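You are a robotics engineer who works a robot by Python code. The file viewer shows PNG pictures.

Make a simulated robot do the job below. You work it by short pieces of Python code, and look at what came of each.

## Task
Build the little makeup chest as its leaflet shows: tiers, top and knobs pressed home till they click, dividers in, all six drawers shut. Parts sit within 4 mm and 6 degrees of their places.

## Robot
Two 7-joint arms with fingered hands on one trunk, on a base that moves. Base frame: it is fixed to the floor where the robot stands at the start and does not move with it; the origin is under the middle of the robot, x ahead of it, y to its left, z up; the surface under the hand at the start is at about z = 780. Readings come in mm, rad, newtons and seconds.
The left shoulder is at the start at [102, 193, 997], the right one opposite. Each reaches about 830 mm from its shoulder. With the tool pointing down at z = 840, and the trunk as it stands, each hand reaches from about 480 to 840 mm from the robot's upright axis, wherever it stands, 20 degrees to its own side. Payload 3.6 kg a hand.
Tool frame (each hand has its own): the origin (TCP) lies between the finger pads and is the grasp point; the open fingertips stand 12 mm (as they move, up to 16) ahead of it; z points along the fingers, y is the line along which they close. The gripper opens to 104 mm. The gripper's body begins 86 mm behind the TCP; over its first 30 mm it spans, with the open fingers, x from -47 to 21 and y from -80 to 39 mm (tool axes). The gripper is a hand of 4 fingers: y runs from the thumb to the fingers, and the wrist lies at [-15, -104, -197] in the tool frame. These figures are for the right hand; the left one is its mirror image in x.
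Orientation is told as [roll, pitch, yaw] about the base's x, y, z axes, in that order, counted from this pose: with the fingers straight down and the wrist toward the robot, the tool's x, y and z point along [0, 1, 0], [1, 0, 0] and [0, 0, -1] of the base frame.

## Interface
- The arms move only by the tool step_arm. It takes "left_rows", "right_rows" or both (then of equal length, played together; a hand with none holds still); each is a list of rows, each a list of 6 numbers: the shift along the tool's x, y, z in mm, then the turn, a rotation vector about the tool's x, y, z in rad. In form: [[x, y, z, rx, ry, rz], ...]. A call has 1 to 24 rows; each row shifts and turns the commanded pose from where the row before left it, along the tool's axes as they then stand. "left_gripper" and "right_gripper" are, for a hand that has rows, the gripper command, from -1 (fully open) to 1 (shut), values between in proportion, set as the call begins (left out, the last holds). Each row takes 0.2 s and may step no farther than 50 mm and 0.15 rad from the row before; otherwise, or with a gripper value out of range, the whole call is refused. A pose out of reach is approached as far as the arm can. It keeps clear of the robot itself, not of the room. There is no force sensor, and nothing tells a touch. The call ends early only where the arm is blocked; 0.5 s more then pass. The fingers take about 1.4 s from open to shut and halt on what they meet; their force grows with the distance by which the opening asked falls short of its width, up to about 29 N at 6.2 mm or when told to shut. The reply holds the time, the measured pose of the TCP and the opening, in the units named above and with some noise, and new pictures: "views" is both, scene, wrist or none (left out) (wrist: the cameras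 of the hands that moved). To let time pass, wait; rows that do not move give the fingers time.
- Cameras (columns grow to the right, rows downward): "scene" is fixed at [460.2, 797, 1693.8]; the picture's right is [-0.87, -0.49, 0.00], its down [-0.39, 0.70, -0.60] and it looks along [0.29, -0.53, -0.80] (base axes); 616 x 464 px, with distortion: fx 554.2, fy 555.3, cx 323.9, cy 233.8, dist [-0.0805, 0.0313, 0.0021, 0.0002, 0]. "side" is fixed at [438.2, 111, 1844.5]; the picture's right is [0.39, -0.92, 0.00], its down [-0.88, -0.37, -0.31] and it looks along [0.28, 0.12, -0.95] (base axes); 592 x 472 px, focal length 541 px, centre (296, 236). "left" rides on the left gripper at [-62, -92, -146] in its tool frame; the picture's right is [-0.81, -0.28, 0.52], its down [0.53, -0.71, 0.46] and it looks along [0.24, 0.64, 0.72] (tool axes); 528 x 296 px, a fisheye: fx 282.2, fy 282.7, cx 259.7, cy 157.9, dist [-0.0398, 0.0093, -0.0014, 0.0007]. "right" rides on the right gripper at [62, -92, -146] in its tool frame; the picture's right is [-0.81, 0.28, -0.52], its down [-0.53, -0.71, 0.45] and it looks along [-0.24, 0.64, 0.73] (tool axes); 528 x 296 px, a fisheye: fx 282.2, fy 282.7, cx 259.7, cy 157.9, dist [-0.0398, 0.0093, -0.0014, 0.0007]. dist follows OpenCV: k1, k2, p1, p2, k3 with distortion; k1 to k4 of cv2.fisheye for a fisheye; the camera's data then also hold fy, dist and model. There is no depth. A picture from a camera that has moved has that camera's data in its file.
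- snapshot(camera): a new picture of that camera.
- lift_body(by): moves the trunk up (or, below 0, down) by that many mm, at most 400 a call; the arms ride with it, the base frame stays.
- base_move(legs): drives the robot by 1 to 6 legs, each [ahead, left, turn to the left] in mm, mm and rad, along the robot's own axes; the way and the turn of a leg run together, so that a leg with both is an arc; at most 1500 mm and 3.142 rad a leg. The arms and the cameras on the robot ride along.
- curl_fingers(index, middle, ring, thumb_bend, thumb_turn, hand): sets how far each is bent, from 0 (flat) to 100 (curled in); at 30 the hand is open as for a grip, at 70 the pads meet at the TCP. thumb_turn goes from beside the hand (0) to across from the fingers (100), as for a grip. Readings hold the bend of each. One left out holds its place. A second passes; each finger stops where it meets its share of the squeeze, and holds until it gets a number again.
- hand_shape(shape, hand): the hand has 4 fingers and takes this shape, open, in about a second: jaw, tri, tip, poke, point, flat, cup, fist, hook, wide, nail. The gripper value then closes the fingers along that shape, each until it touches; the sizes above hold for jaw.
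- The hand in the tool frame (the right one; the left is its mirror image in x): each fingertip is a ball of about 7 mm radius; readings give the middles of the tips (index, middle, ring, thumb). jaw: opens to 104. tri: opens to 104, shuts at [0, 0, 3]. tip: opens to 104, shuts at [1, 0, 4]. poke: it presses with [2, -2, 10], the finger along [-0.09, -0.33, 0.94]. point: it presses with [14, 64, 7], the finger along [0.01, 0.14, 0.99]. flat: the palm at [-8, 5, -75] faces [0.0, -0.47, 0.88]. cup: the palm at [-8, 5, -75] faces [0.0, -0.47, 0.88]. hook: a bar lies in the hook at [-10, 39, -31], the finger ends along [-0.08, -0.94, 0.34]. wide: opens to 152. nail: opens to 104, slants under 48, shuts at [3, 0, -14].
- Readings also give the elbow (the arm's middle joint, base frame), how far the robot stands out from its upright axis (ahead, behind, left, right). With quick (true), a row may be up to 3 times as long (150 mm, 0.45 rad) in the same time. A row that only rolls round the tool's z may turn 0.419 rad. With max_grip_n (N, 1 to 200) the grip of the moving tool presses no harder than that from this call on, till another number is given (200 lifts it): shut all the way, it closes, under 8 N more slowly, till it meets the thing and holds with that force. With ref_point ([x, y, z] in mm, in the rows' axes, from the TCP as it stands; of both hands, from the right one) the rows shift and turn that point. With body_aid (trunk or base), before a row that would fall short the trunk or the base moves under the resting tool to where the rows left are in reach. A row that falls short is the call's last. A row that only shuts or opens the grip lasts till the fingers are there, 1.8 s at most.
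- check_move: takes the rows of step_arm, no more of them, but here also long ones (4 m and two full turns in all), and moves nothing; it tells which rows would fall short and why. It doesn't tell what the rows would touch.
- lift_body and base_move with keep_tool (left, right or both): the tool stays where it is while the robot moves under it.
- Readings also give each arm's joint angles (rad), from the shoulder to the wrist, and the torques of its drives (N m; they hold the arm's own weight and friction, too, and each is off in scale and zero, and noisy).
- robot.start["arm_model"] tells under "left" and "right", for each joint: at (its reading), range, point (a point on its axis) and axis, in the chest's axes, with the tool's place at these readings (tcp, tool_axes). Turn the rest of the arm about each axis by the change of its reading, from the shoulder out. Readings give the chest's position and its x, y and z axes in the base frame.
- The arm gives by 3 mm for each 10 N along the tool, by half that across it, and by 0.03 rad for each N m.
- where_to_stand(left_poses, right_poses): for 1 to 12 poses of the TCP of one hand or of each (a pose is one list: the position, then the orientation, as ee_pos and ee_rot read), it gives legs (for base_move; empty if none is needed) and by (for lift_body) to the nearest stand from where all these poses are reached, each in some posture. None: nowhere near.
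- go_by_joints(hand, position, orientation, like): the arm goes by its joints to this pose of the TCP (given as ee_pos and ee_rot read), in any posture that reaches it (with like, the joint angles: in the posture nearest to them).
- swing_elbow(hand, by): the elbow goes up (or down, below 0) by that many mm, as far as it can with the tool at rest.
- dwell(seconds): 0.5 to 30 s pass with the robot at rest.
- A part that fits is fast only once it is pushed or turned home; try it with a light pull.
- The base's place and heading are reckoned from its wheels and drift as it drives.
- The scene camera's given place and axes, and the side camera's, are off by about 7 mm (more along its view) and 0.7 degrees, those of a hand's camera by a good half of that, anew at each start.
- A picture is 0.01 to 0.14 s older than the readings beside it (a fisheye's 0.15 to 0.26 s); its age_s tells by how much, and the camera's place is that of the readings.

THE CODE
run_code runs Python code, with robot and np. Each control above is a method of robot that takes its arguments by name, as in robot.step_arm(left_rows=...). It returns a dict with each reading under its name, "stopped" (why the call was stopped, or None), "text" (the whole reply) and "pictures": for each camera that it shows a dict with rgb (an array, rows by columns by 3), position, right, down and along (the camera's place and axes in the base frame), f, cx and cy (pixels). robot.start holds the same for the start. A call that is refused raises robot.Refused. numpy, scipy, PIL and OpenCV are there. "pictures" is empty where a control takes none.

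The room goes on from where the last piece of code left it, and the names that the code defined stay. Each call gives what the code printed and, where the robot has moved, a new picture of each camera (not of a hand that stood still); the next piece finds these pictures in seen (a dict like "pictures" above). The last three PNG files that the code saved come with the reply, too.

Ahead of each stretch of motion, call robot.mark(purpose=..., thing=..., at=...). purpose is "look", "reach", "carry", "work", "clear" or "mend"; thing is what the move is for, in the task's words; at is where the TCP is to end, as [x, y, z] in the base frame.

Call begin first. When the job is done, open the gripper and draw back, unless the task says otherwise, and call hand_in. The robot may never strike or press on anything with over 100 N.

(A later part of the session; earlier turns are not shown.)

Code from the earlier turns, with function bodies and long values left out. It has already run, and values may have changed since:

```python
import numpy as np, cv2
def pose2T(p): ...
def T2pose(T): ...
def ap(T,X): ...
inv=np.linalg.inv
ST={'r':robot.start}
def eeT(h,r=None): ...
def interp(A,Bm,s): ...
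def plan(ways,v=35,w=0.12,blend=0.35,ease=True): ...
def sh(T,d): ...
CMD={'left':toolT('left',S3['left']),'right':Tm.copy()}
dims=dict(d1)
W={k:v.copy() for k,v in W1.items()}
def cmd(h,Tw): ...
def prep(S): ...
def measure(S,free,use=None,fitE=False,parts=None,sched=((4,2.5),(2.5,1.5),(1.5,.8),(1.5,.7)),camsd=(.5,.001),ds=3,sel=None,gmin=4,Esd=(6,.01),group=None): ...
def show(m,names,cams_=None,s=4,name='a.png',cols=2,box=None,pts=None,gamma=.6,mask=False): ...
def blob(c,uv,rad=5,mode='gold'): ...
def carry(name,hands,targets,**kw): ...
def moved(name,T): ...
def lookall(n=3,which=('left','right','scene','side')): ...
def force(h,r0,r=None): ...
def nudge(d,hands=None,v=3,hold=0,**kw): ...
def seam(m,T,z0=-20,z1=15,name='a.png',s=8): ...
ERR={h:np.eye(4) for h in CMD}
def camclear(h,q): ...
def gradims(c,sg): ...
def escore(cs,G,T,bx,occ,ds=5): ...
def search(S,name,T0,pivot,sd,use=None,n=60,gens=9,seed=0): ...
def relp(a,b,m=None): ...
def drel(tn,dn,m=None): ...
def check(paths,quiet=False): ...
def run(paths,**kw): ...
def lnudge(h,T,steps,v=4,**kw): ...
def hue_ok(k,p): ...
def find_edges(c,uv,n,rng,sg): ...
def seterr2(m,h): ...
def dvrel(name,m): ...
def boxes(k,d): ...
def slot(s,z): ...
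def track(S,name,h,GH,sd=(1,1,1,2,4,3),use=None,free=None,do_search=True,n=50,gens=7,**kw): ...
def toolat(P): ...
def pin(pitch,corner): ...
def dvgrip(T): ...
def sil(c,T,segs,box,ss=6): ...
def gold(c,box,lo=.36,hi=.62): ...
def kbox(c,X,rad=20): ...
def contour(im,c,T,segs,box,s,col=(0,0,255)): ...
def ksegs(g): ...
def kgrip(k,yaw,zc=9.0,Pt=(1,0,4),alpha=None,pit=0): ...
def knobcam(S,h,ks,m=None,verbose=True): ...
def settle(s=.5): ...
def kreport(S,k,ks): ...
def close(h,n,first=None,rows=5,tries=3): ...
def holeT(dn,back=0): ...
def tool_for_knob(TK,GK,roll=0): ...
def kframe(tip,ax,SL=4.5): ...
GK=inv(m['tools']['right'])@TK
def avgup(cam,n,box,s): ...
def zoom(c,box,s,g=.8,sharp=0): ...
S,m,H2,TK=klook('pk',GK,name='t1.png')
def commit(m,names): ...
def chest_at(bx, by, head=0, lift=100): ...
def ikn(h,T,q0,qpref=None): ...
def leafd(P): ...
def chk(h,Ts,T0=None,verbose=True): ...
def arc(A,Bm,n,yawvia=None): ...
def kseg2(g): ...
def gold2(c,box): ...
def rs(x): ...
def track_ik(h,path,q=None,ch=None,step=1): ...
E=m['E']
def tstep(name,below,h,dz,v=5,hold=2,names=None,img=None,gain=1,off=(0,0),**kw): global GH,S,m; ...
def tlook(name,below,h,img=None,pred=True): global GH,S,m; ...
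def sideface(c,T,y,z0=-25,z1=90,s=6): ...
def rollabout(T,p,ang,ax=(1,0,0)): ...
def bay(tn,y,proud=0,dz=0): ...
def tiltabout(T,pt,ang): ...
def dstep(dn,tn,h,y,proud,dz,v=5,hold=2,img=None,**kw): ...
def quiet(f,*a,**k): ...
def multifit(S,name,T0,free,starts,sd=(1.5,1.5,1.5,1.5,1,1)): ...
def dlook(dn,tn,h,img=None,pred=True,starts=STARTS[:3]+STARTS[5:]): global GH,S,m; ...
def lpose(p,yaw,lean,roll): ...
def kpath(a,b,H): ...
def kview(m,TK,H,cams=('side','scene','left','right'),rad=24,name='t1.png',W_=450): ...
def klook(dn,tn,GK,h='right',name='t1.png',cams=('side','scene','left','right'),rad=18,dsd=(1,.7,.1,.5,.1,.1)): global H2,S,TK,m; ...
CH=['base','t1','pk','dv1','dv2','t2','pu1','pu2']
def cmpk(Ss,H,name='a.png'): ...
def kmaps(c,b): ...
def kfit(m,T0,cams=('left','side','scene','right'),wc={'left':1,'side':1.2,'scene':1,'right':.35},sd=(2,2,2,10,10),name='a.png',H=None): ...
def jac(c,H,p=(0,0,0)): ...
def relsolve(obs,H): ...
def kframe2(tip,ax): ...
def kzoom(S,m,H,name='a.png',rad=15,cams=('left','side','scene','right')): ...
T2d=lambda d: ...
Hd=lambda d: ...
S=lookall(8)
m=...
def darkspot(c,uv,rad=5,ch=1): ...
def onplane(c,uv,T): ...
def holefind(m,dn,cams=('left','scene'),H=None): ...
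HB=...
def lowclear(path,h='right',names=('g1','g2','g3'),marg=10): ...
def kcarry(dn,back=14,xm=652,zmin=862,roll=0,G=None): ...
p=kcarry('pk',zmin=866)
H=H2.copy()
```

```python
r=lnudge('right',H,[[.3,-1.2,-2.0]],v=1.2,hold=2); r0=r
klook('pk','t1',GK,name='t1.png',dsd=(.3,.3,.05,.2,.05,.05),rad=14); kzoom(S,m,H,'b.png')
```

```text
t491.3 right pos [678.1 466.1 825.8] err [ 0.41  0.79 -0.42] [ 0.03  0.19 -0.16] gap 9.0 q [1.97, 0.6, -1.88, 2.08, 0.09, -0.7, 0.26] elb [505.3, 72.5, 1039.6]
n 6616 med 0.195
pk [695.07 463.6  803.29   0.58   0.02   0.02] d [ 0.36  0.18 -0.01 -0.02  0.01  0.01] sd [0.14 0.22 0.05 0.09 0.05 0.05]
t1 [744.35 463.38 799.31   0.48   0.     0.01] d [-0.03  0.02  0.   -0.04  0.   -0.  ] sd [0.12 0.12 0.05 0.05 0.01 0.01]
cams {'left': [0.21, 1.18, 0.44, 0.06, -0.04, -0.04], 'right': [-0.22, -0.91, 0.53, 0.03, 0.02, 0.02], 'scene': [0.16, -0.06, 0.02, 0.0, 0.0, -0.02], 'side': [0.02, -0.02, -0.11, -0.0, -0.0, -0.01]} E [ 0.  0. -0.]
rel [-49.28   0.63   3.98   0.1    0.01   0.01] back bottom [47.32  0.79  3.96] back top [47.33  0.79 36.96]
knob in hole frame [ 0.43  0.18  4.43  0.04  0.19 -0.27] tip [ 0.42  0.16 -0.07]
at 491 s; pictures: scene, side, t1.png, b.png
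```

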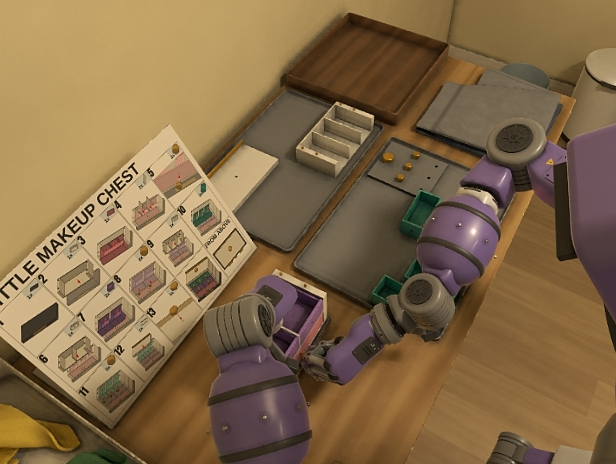

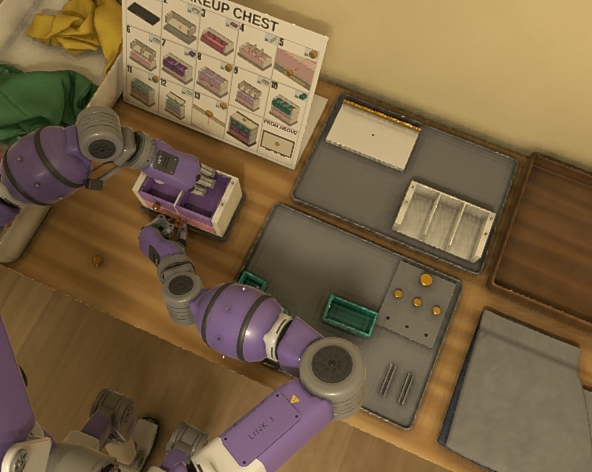

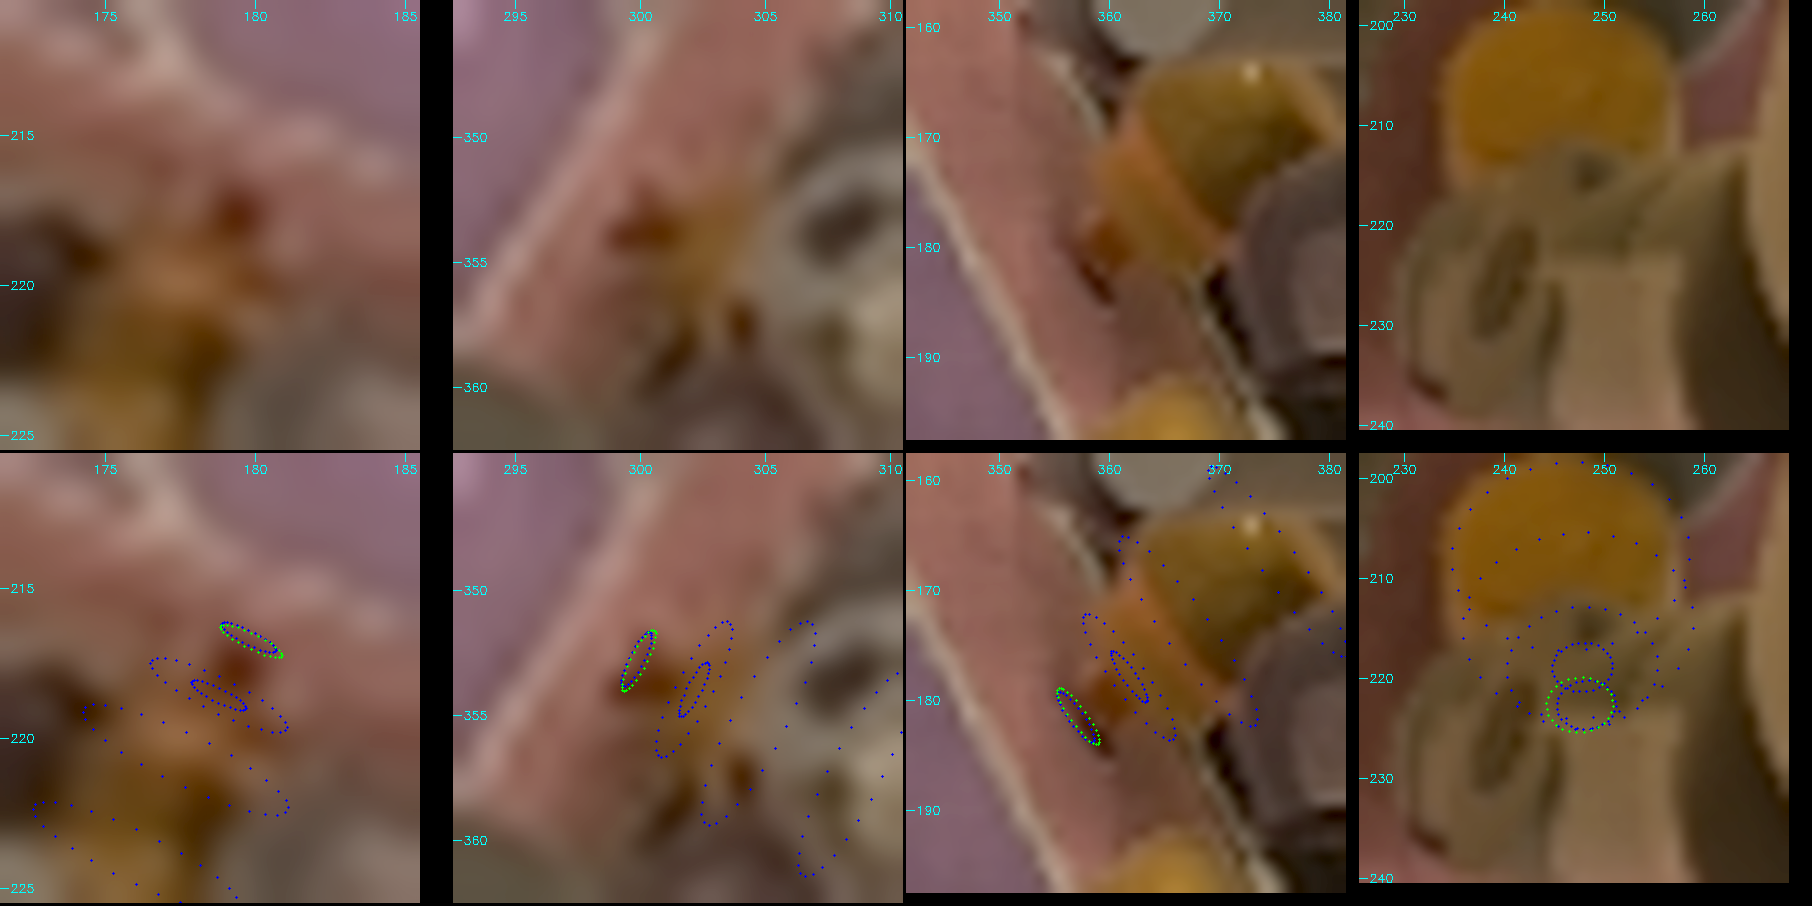

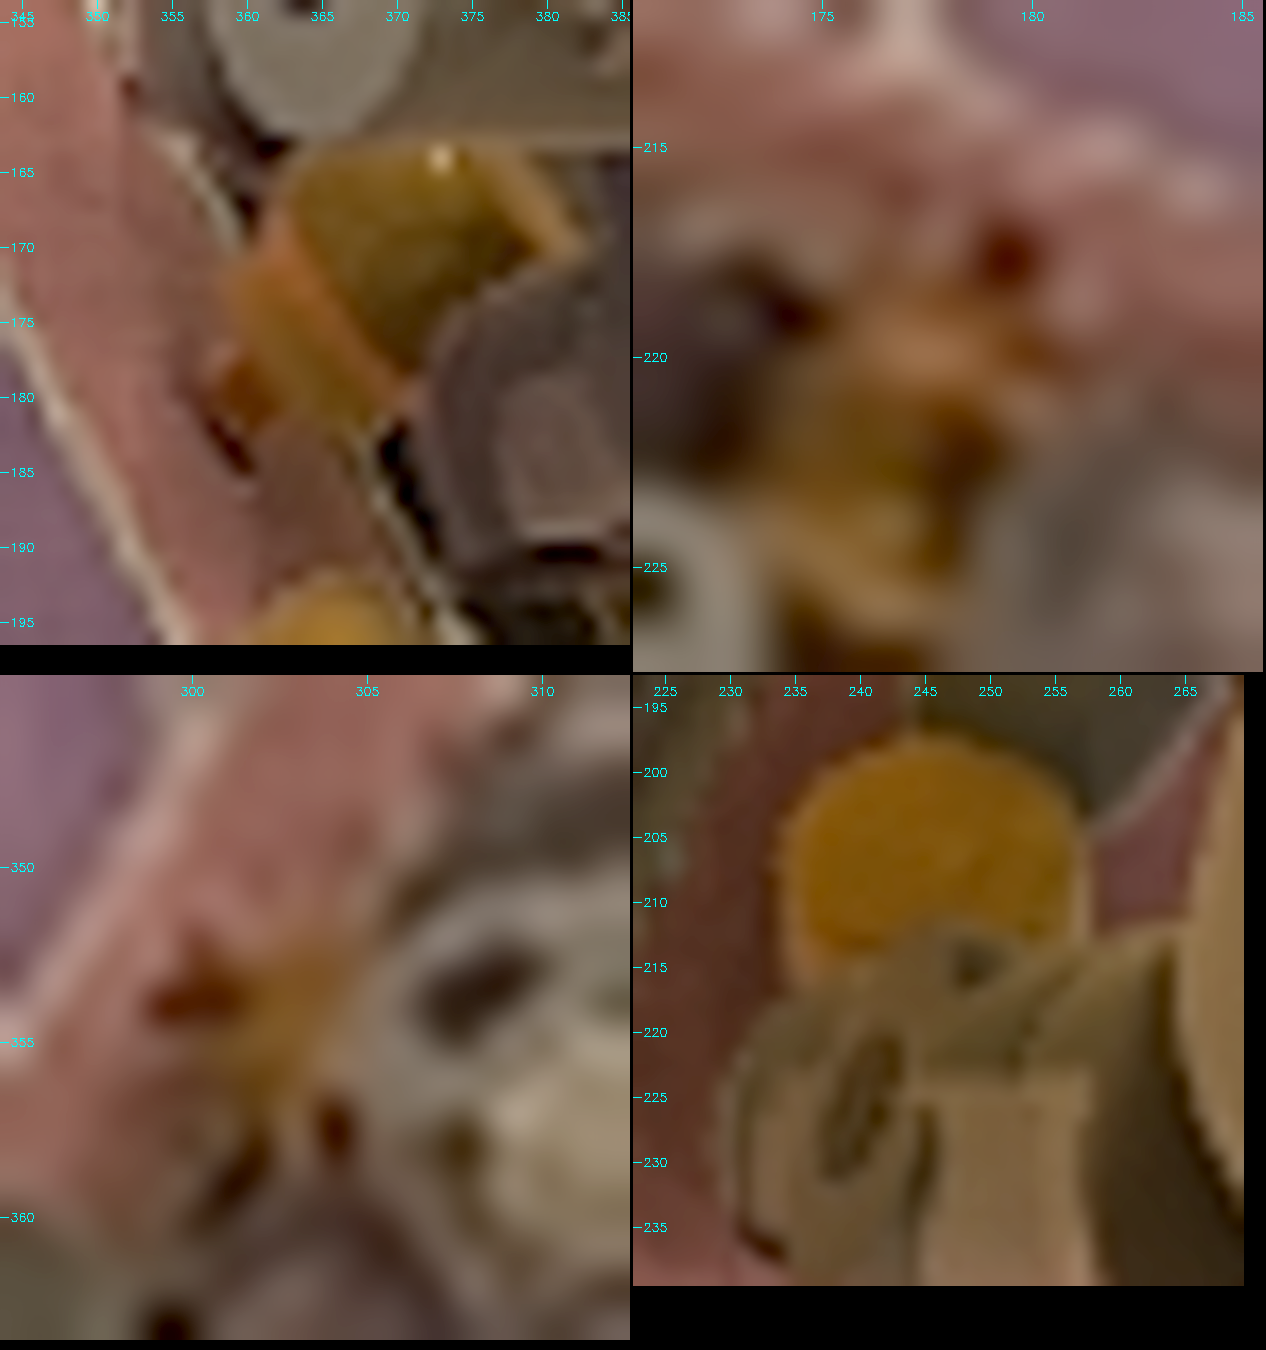

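```python
r=lnudge('right',H,[[0,-.8,0],[0,-.8,-.5],[0,-.6,-3.6]],v=[.8,.5,1.2],hold=2)
print(force('right',r0))
klook('pk','t1',GK,name='t2.png',dsd=(.3,.3,.05,.2,.05,.05),rad=14); kzoom(S,m,H,'a.png')
```

```text
t492.8 right pos [682.3 464.2 826.5] err [ 1.   -0.56  0.28] [ 0.03  0.19 -0.22] gap 9.0 q [1.97, 0.6, -1.88, 2.07, 0.1, -0.69, 0.26] elb [506.5, 74.6, 1042.1]
[ 0.04 -1.49  1.33]
n 6495 med 0.193
pk [695.   463.19 803.3    0.58   0.02   0.02] d [ 0.3  -0.23 -0.   -0.01  0.01  0.01] sd [0.14 0.2  0.05 0.09 0.05 0.05]
t1 [744.33 463.47 799.3    0.47   0.     0.01] d [-0.04  0.1  -0.   -0.05  0.   -0.  ] sd [0.12 0.12 0.05 0.05 0.01 0.01]
cams {'left': [0.22, 1.14, 0.2, 0.05, -0.04, -0.03], 'right': [-0.6, -0.73, 0.29, 0.02, 0.01, 0.04], 'scene': [0.15, -0.03, -0.01, 0.0, 0.0, -0.02], 'side': [0.02, -0.03, -0.14, -0.0, -0.0, 0.0]} E [ 0.  0. -0.]
rel [-49.33   0.13   3.99   0.11   0.01   0.01] back bottom [47.27  0.32  3.97] back top [47.28  0.31 36.97]
knob in hole frame [ 1.57 -1.06  1.75  0.08  0.16 -0.31] tip [ 1.56 -1.08 -2.75]
at 493 s; pictures: scene, right, side, t2.png, a.png
```

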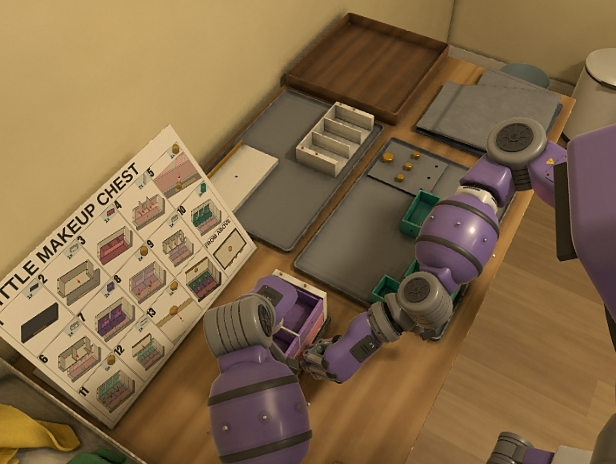

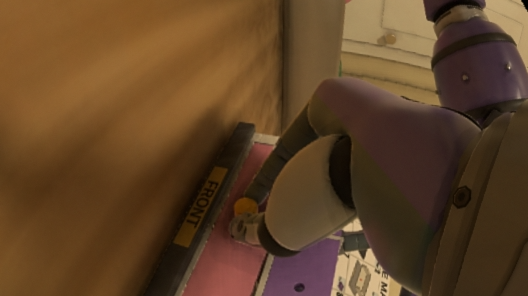

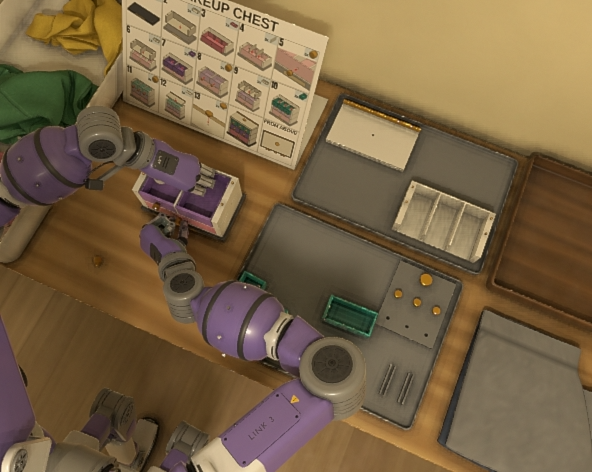

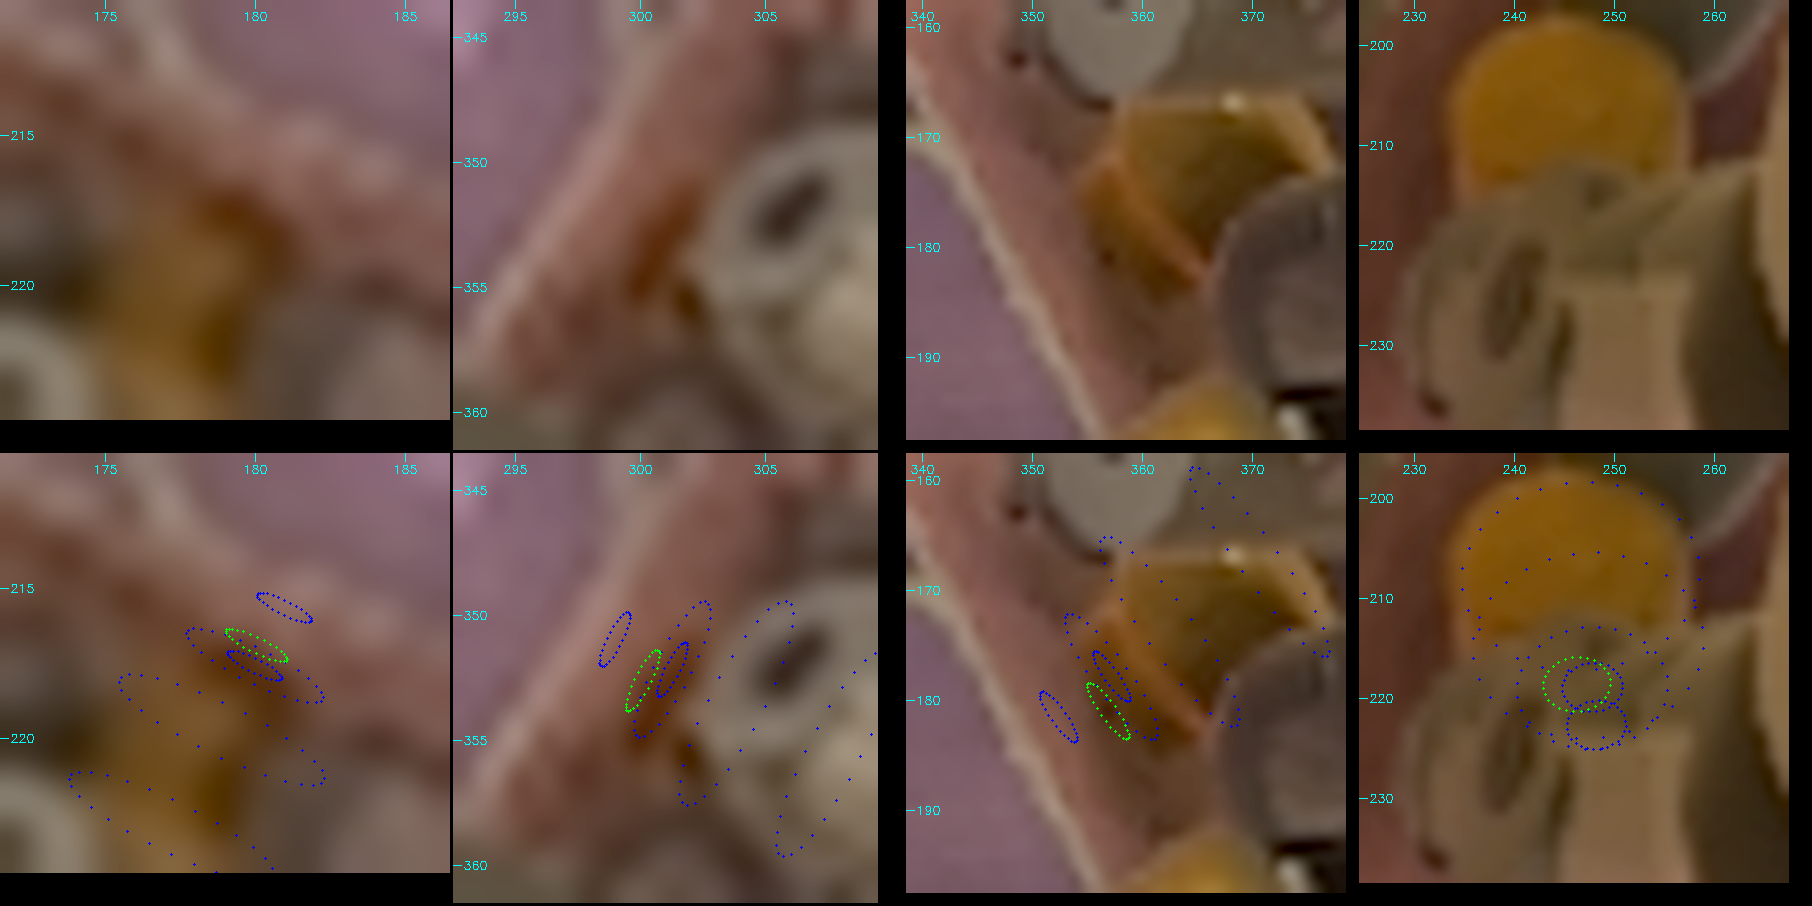

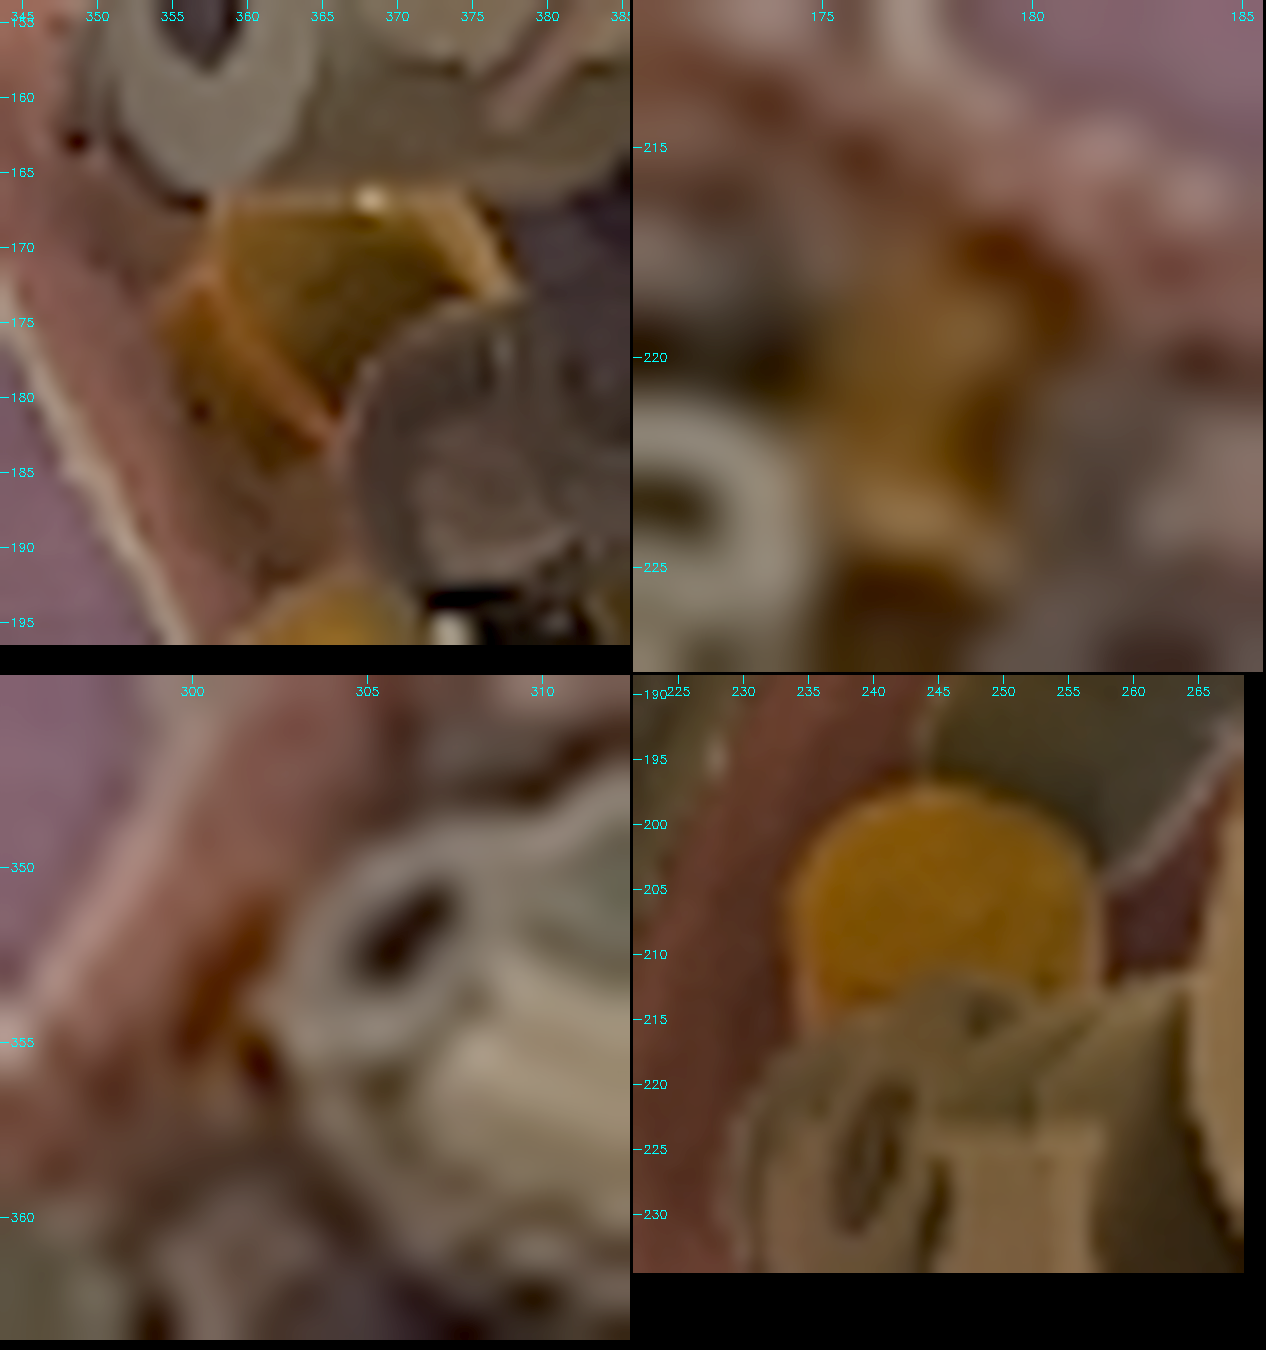

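```python
T2=pose2T(W['t2']); TL=m['tools']['left']
print(ST['r']['left_fingertips'],ST['r']['left_finger_gap'])
print(ap(inv(T2)@TL,ST['r']['left_fingertips']).round(1))
print({k:v for k,v in dims.items()})
print(T2pose(inv(T2)@TL), (inv(T2)@TL)[:3,:3])
```

```text
[[-6.4, 21.9, 4.1], [9.9, 21.4, 4.3], [27.5, 23.4, 1.4], [-0.2, -22.5, 3.1]] 29.8
[[  2.8 -24.4  22.4]
 [ 18.6 -23.4  26.4]
 [ 35.  -24.9  33.6]
 [  7.1  20.1  25. ]]
{'bD': np.float64(111.42951356268905), 'bW': np.float64(191.02395266947167), 'bH': 16.3, 'tH': 43.6, 'tW': np.float64(180.27140405136524), 'tD': np.float64(100.34703086652274), 'ts': np.float64(12.00487715844113), 'tf': 3.0, 'tb': np.float64(3.445712030272362), 'tp': np.float64(26.452551716421095), 'oH': np.float64(12.588134625707958), 'rT': np.float64(5.211338046599122), 'rH': np.float64(23.922353498745426), 'pkW': np.float64(154.07755245149173), 'pkF': np.float64(153.6069138418742), 'puW': np.float64(74.49286741704897), 'puF': np.float64(73.79137371525877), 'grW': np.float64(48.14657947994951), 'grF': np.float64(47.65863088681319), 'dL': np.float64(96.64866246381408), 'dH': np.float64(33.12988058924198), 'dHf': np.float64(37.04720847368489), 'dt': np.float64(3.1009531896995752), 'dtf': np.float64(5.14008702447647), 'dfl': np.float64(3.0), 'vL': np.float64(85.52262707969345), 'vT': 3.4, 'vH': np.float64(27.45507218599182), 'hD': np.float64(140.2601665493371), 'hW': np.float64(120.20016852830659), 'hH': np.float64(8.111261290550164), 'zt': np.float64(784.8791650323043), 'zt2': np.float64(785.0304913514594), 'ry': 26.0, 'rg': 5.8, 'rw': 2.4, 'rd': 3.8, 'rh': 29.5}
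[   7.26   -2.38   28.04    1.86  -14.73 -179.91] [[ 0.97  0.03  0.25]
 [ 0.03 -1.    0.01]
 [ 0.25 -0.   -0.97]]
at 493 s; pictures: none, as the robot has not moved
```

```python
robot.mark(purpose='work',thing='hold the chest down and press the small knob into the pink drawer',at=tool_for_knob(H,GK)[:3,3].round().tolist())
Lup=CMD['left'].copy()
r=run(plan({'left':[sh(Lup,[0,0,-6])]},v=4,ease=False),hold=1); rl0=r
r=run(plan({'left':[sh(Lup,[0,0,-14])]},v=3,ease=False),hold=1); print(force('left',rl0),r['left_fingertips'])
if force('left',rl0)[2]>-15:
    r=run(plan({'left':[sh(Lup,[0,0,-18])]},v=3,ease=False),hold=1); print(force('left',rl0),r['left_fingertips'])
print(force('right',r0))
```

```text
t493.8 left pos [751.7 463.8 865.1] err [ 0.89 -1.84 -1.45] [ 0.2  -0.04  0.09] gap 29.8 q [1.66, 0.49, -0.92, 1.49, 1.37, -1.28, -0.84] elb [494.8, 738.4, 976.9]
t494.9 left pos [753.  462.8 863.2] err [ 2.19 -2.84  4.65] [-0.36 -0.24 -0.19] gap 29.5 q [1.65, 0.49, -0.91, 1.49, 1.37, -1.26, -0.85] elb [492.9, 738.2, 974.4]
[-0.02  1.23 -8.93] [[-5.9, 21.8, 4.4], [9.9, 21.4, 4.3], [27.5, 23.4, 1.4], [-0.2, -22.5, 3.1]]
t496.0 left pos [753.  462.4 863.6] err [ 2.19 -3.24  9.05] [-0.86 -0.61  0.04] gap 27.7 q [1.64, 0.49, -0.91, 1.49, 1.37, -1.25, -0.85] elb [493.4, 737.7, 972.4]
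[ -0.32   1.2  -16.11] [[-5.6, 20.4, 4.3], [9.9, 21.4, 4.3], [27.5, 23.4, 1.4], [-0.2, -22.5, 3.1]]
[ 0.06 -0.19  0.86]
at 496 s; pictures: scene, left, side
```

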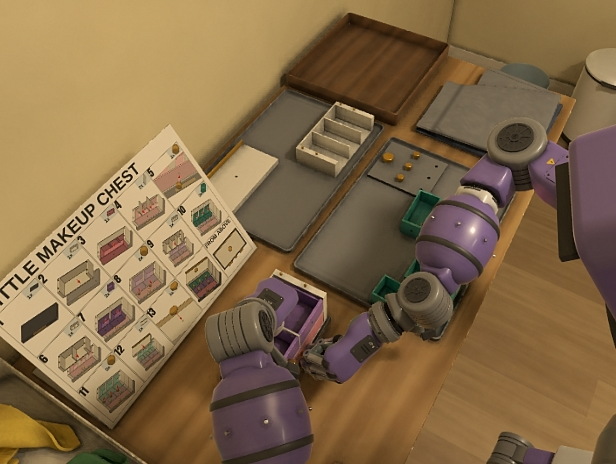

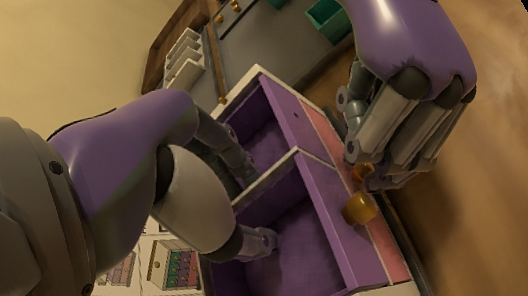

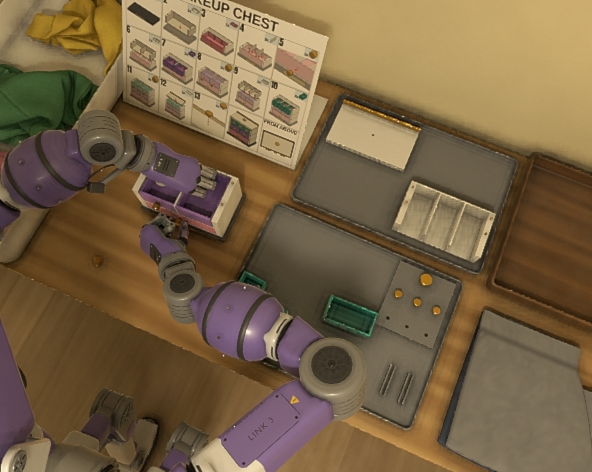

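```python
r=run(plan({'left':[sh(Lup,[0,0,-20])]},v=3,ease=False),show=False)
def kpress(H,Rseat,r0,steps,h='right',lim=None):
    for a,g in steps:
        T=sh(Rseat,inv(E)[:3,:3]@(-a*H[:3,2]))
        kw={} if g is None else dict(max_grip_n=g)
        r=run(plan({h:[T]},v=2.2,ease=False),hold=0,show=False,**kw)
        F=force(h,r0); e=ap(inv(H),(E@eeT(h))[:3,3])
        print('a',a,'F',F.round(1),'tcp in hole frame',e.round(1),'gap',r[h+'_finger_gap'],r[h+'_fingertips'][0],r[h+'_fingertips'][3])
        if r[h+'_finger_gap']<5: print('LOST'); return r
    return r
Rseat=sh(CMD['right'],inv(E)[:3,:3]@H[:3,:3]@np.array([-.4,.3,-1.0]))
r=kpress(H,Rseat,r0,((4.5,None),))
print(force('left',rl0))
```

```text
a 4.5 F [ 9.   4.3 -2.7] tcp in hole frame [ 4.5 -0.8 12.6] gap 9.4 [0.4, 11.3, 4.5] [2.6, -12.2, 2.6]
[ -0.59  -0.67 -18.34]
at 497 s; pictures: scene, side
```

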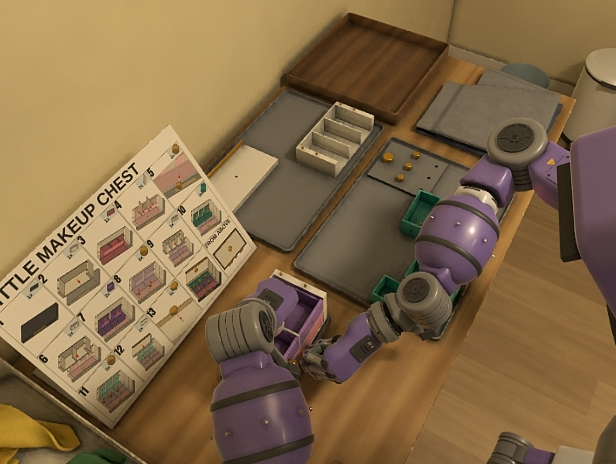

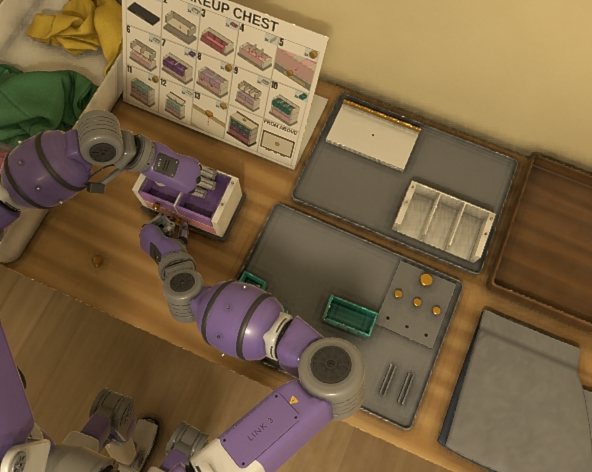

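```python
def kpress(H,Rseat,r0,steps,h='right',lat=(0,0),Fmax=28):
    for a,g in steps:
        T=sh(Rseat,inv(E)[:3,:3]@H[:3,:3]@np.array([lat[0]*a,lat[1]*a,-a]))
        kw={} if g is None else dict(max_grip_n=g)
        r=run(plan({h:[T]},v=2.2,ease=False),hold=0,show=False,**kw)
        F=force(h,r0); e=ap(inv(H),(E@eeT(h))[:3,3])
        print('a',a,'F',F.round(1),'tcp in hole frame',e.round(1),'gap',r[h+'_finger_gap'],r[h+'_fingertips'][0],r[h+'_fingertips'][3])
        if r[h+'_finger_gap']<5: print('LOST'); return r
        if -F@H[:3,2]>Fmax: break
    return r
r=kpress(H,Rseat,r0,((7,19),(11,None),(14,None),(16.5,None)),lat=(.1,-.15))
print(force('left',rl0))
S=lookall(3); kzoom(S,m,H,'b.png',rad=22)
```

```text
a 7 F [11.   2.7 -1.4] tcp in hole frame [ 5.1 -1.5 13.3] gap 9.5 [0.4, 11.3, 4.5] [3.2, -11.5, 2.7]
a 11 F [19.9  5.3 -2.8] tcp in hole frame [ 5.3 -1.9 10.3] gap 9.9 [0.4, 11.3, 4.5] [3.1, -11.5, 1.6]
a 14 F [24.4  7.2 -3.4] tcp in hole frame [ 6.8 -1.7 10. ] gap 10.0 [0.4, 11.3, 4.5] [3.9, -11.5, 2.0]
a 16.5 F [27.4  8.  -5.4] tcp in hole frame [ 6.1 -1.  10. ] gap 10.1 [0.8, 10.2, 3.0] [5.8, -11.1, 1.8]
[ -1.99  -1.14 -17.89]
at 501 s; pictures: scene, right, side, b.png
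```

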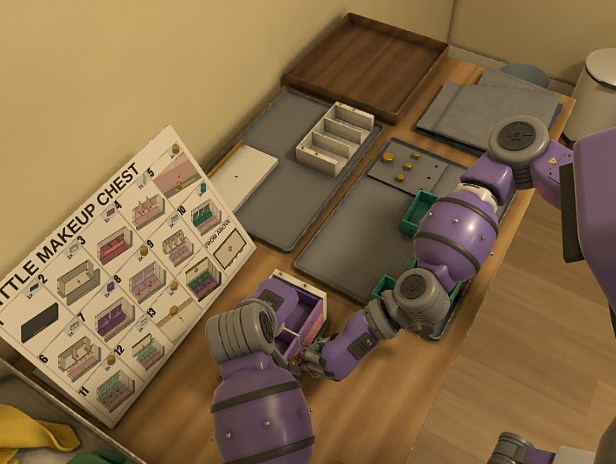

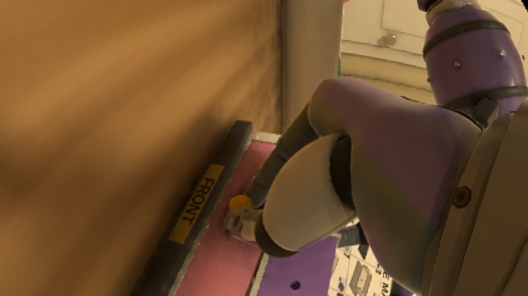

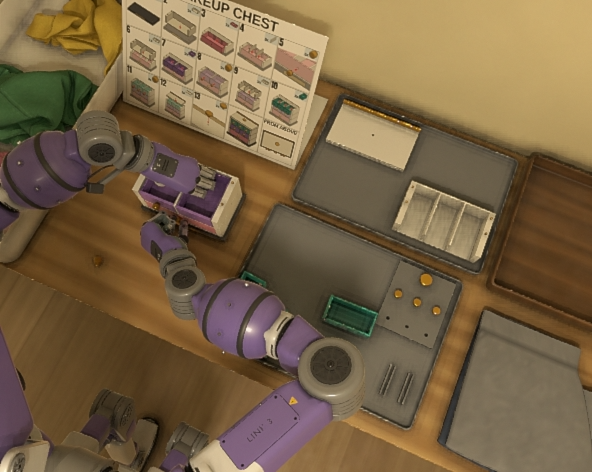

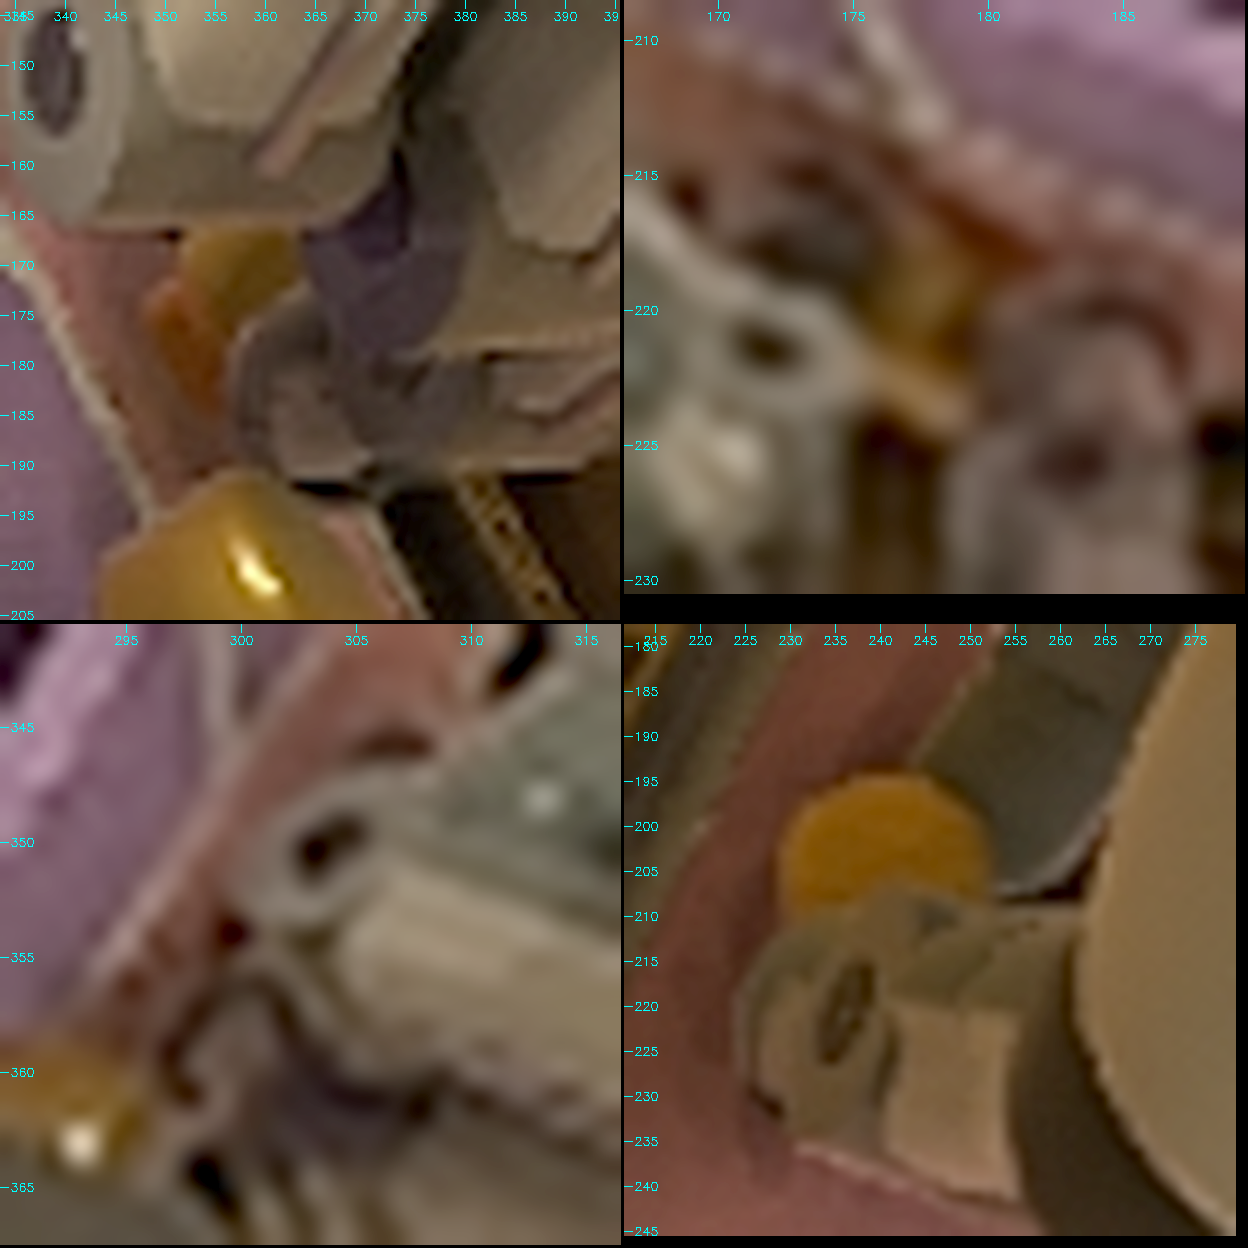

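```python
r=kpress(H,Rseat,r0,((18.5,None),),lat=(.1,-.15),Fmax=40)
r=kpress(H,Rseat,r0,((6,None),(1.5,11)),lat=(.1,-.15),Fmax=40)
S=lookall(3); kzoom(S,m,H,'a.png',rad=22)
```

```text
a 18.5 F [25.7  3.2 -3.5] tcp in hole frame [ 6.3 -1.1  7.6] gap 10.8 [1.3, 11.9, 3.8] [5.8, -11.1, 1.8]
a 6 F [ 5.6  0.7 -5.1] tcp in hole frame [ 5.8 -1.5  7.1] gap 10.7 [1.3, 11.9, 3.8] [3.5, -10.3, 2.3]
a 1.5 F [-0.2  1.3 -4.8] tcp in hole frame [ 6.3 -1.1 10.4] gap 9.3 [1.2, 11.8, 4.0] [2.7, -10.5, 3.4]
at 504 s; pictures: scene, side, a.png
```

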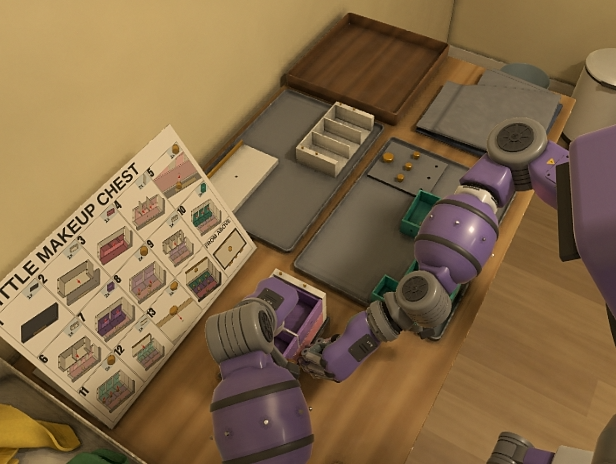

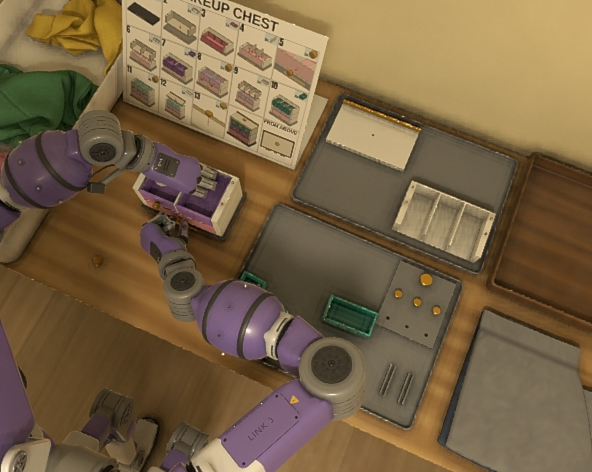

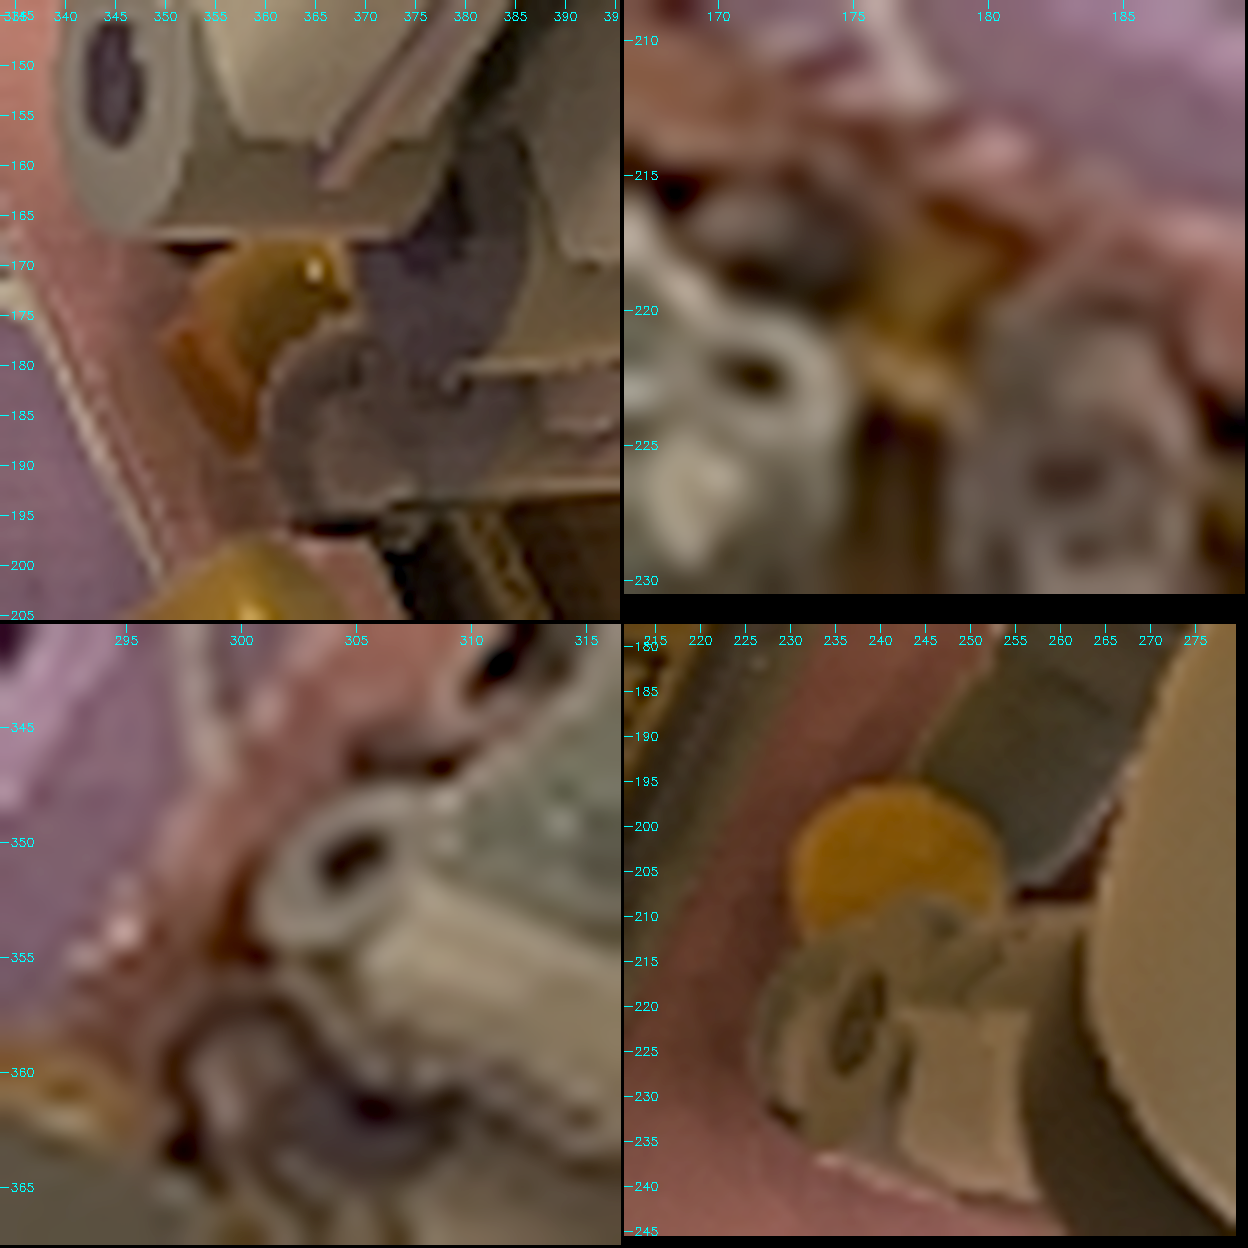

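```python
def chestfit(drawers=('pk','pu1','pu2'),tn='t2',n=8,its=2,use=None,sd=(2,2,.05,1,.01,.01),dsd=(2,.6,.05,.5,.05,.05)):
    global S,m
    S=lookall(n); rigid=[k for k in CH if k!=tn and k not in drawers]
    for it in range(its):
        if it==0:
            m=measure(S,{tn:list(sd)},camsd=(1,.0015),group={tn:[k for k in CH if k!=tn]},use=use); commit(m,CH)
        m=measure(S,dict({tn:list(sd)},**{d:list(dsd) for d in drawers}),camsd=(1,.0015),group={tn:rigid},use=use); commit(m,CH)
    for d in drawers: print(d,end=' '); drel({'pk':'t1','pu':'t2'}.get(d[:2],'t3'),d,m)
chestfit()
show(m,['t2','t1','pk'],s=3,name='t1.png',cols=2)
```

```text
n 6409 med 0.206
t2 [746.58 463.5  842.71  -0.28   0.     0.01] d [ 1.81  0.15 -0.01 -0.88  0.    0.  ] sd [0.14 0.14 0.05 0.05 0.01 0.01]
cams {'left': [0.03, 0.71, -0.56, 0.01, -0.0, -0.02], 'right': [-0.36, -0.48, 0.06, 0.03, -0.02, -0.02], 'scene': [0.1, -0.09, 0.07, 0.0, 0.0, -0.01], 'side': [0.04, -0.04, -0.1, -0.0, -0.0, 0.0]} E [-0.  0.  0.]
n 6262 med 0.183
t2 [746.88 463.72 842.7   -0.41   0.     0.01] d [ 0.3   0.22 -0.02 -0.13 -0.   -0.  ] sd [0.14 0.13 0.05 0.06 0.01 0.01]
pk [695.37 463.29 803.3   -0.42   0.03   0.01] d [-1.15 -1.05  0.   -0.13  0.01  0.  ] sd [0.16 0.24 0.05 0.1  0.05 0.05]
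pu1 [695.99 423.85 846.7   -0.44  -0.11  -0.01] d [-0.01 -0.36  0.01 -0.16 -0.   -0.  ] sd [0.15 0.22 0.05 0.15 0.05 0.05]
pu2 [696.51 502.29 846.77  -0.41  -0.04  -0.06] d [ 0.06  0.19 -0.   -0.12 -0.   -0.  ] sd [0.17 0.21 0.05 0.16 0.05 0.05]
cams {'left': [-0.03, 0.47, 0.06, 0.01, -0.0, -0.02], 'right': [-0.66, -0.34, 0.58, 0.02, -0.0, 0.01], 'scene': [0.1, -0.09, 0.05, 0.0, 0.0, -0.02], 'side': [0.03, -0.06, -0.2, 0.0, -0.01, 0.01]} E [0. 0. 0.]
n 6252 med 0.185
t2 [746.89 463.67 842.68  -0.41   0.     0.  ] d [ 0.01 -0.05 -0.01  0.   -0.   -0.  ] sd [0.14 0.13 0.05 0.06 0.01 0.01]
pk [695.36 463.06 803.3   -0.43   0.04   0.02] d [-0.01 -0.23  0.   -0.02  0.01  0.  ] sd [0.16 0.24 0.05 0.1  0.05 0.05]
pu1 [695.98 423.78 846.71  -0.45  -0.11  -0.01] d [-0.01 -0.07  0.   -0.   -0.   -0.  ] sd [0.15 0.22 0.05 0.15 0.05 0.05]
pu2 [696.51 502.24 846.76  -0.39  -0.04  -0.06] d [ 0.   -0.05 -0.    0.02 -0.    0.  ] sd [0.17 0.22 0.05 0.15 0.05 0.05]
cams {'left': [-0.05, 0.41, 0.14, 0.0, -0.0, -0.02], 'right': [-0.69, -0.29, 0.62, 0.02, -0.01, 0.01], 'scene': [0.11, -0.1, 0.07, 0.0, 0.0, -0.02], 'side': [0.03, -0.06, -0.16, 0.0, -0.01, 0.01]} E [0. 0. 0.]
pk rel [-51.13  -1.06   4.03   0.04   0.04   0.01] back bottom [45.47 -0.99  3.97] back top [45.49 -1.   36.97]
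pu1 rel [-50.62 -40.25   4.03  -0.04  -0.12  -0.02] back bottom [ 45.98 -40.32   4.22] back top [ 45.91 -40.31  37.22]
pu2 rel [-50.65  38.22   4.08   0.02  -0.04  -0.07] back bottom [45.95 38.24  4.15] back top [45.92 38.28 37.15]
at 504 s; pictures: t1.png
```

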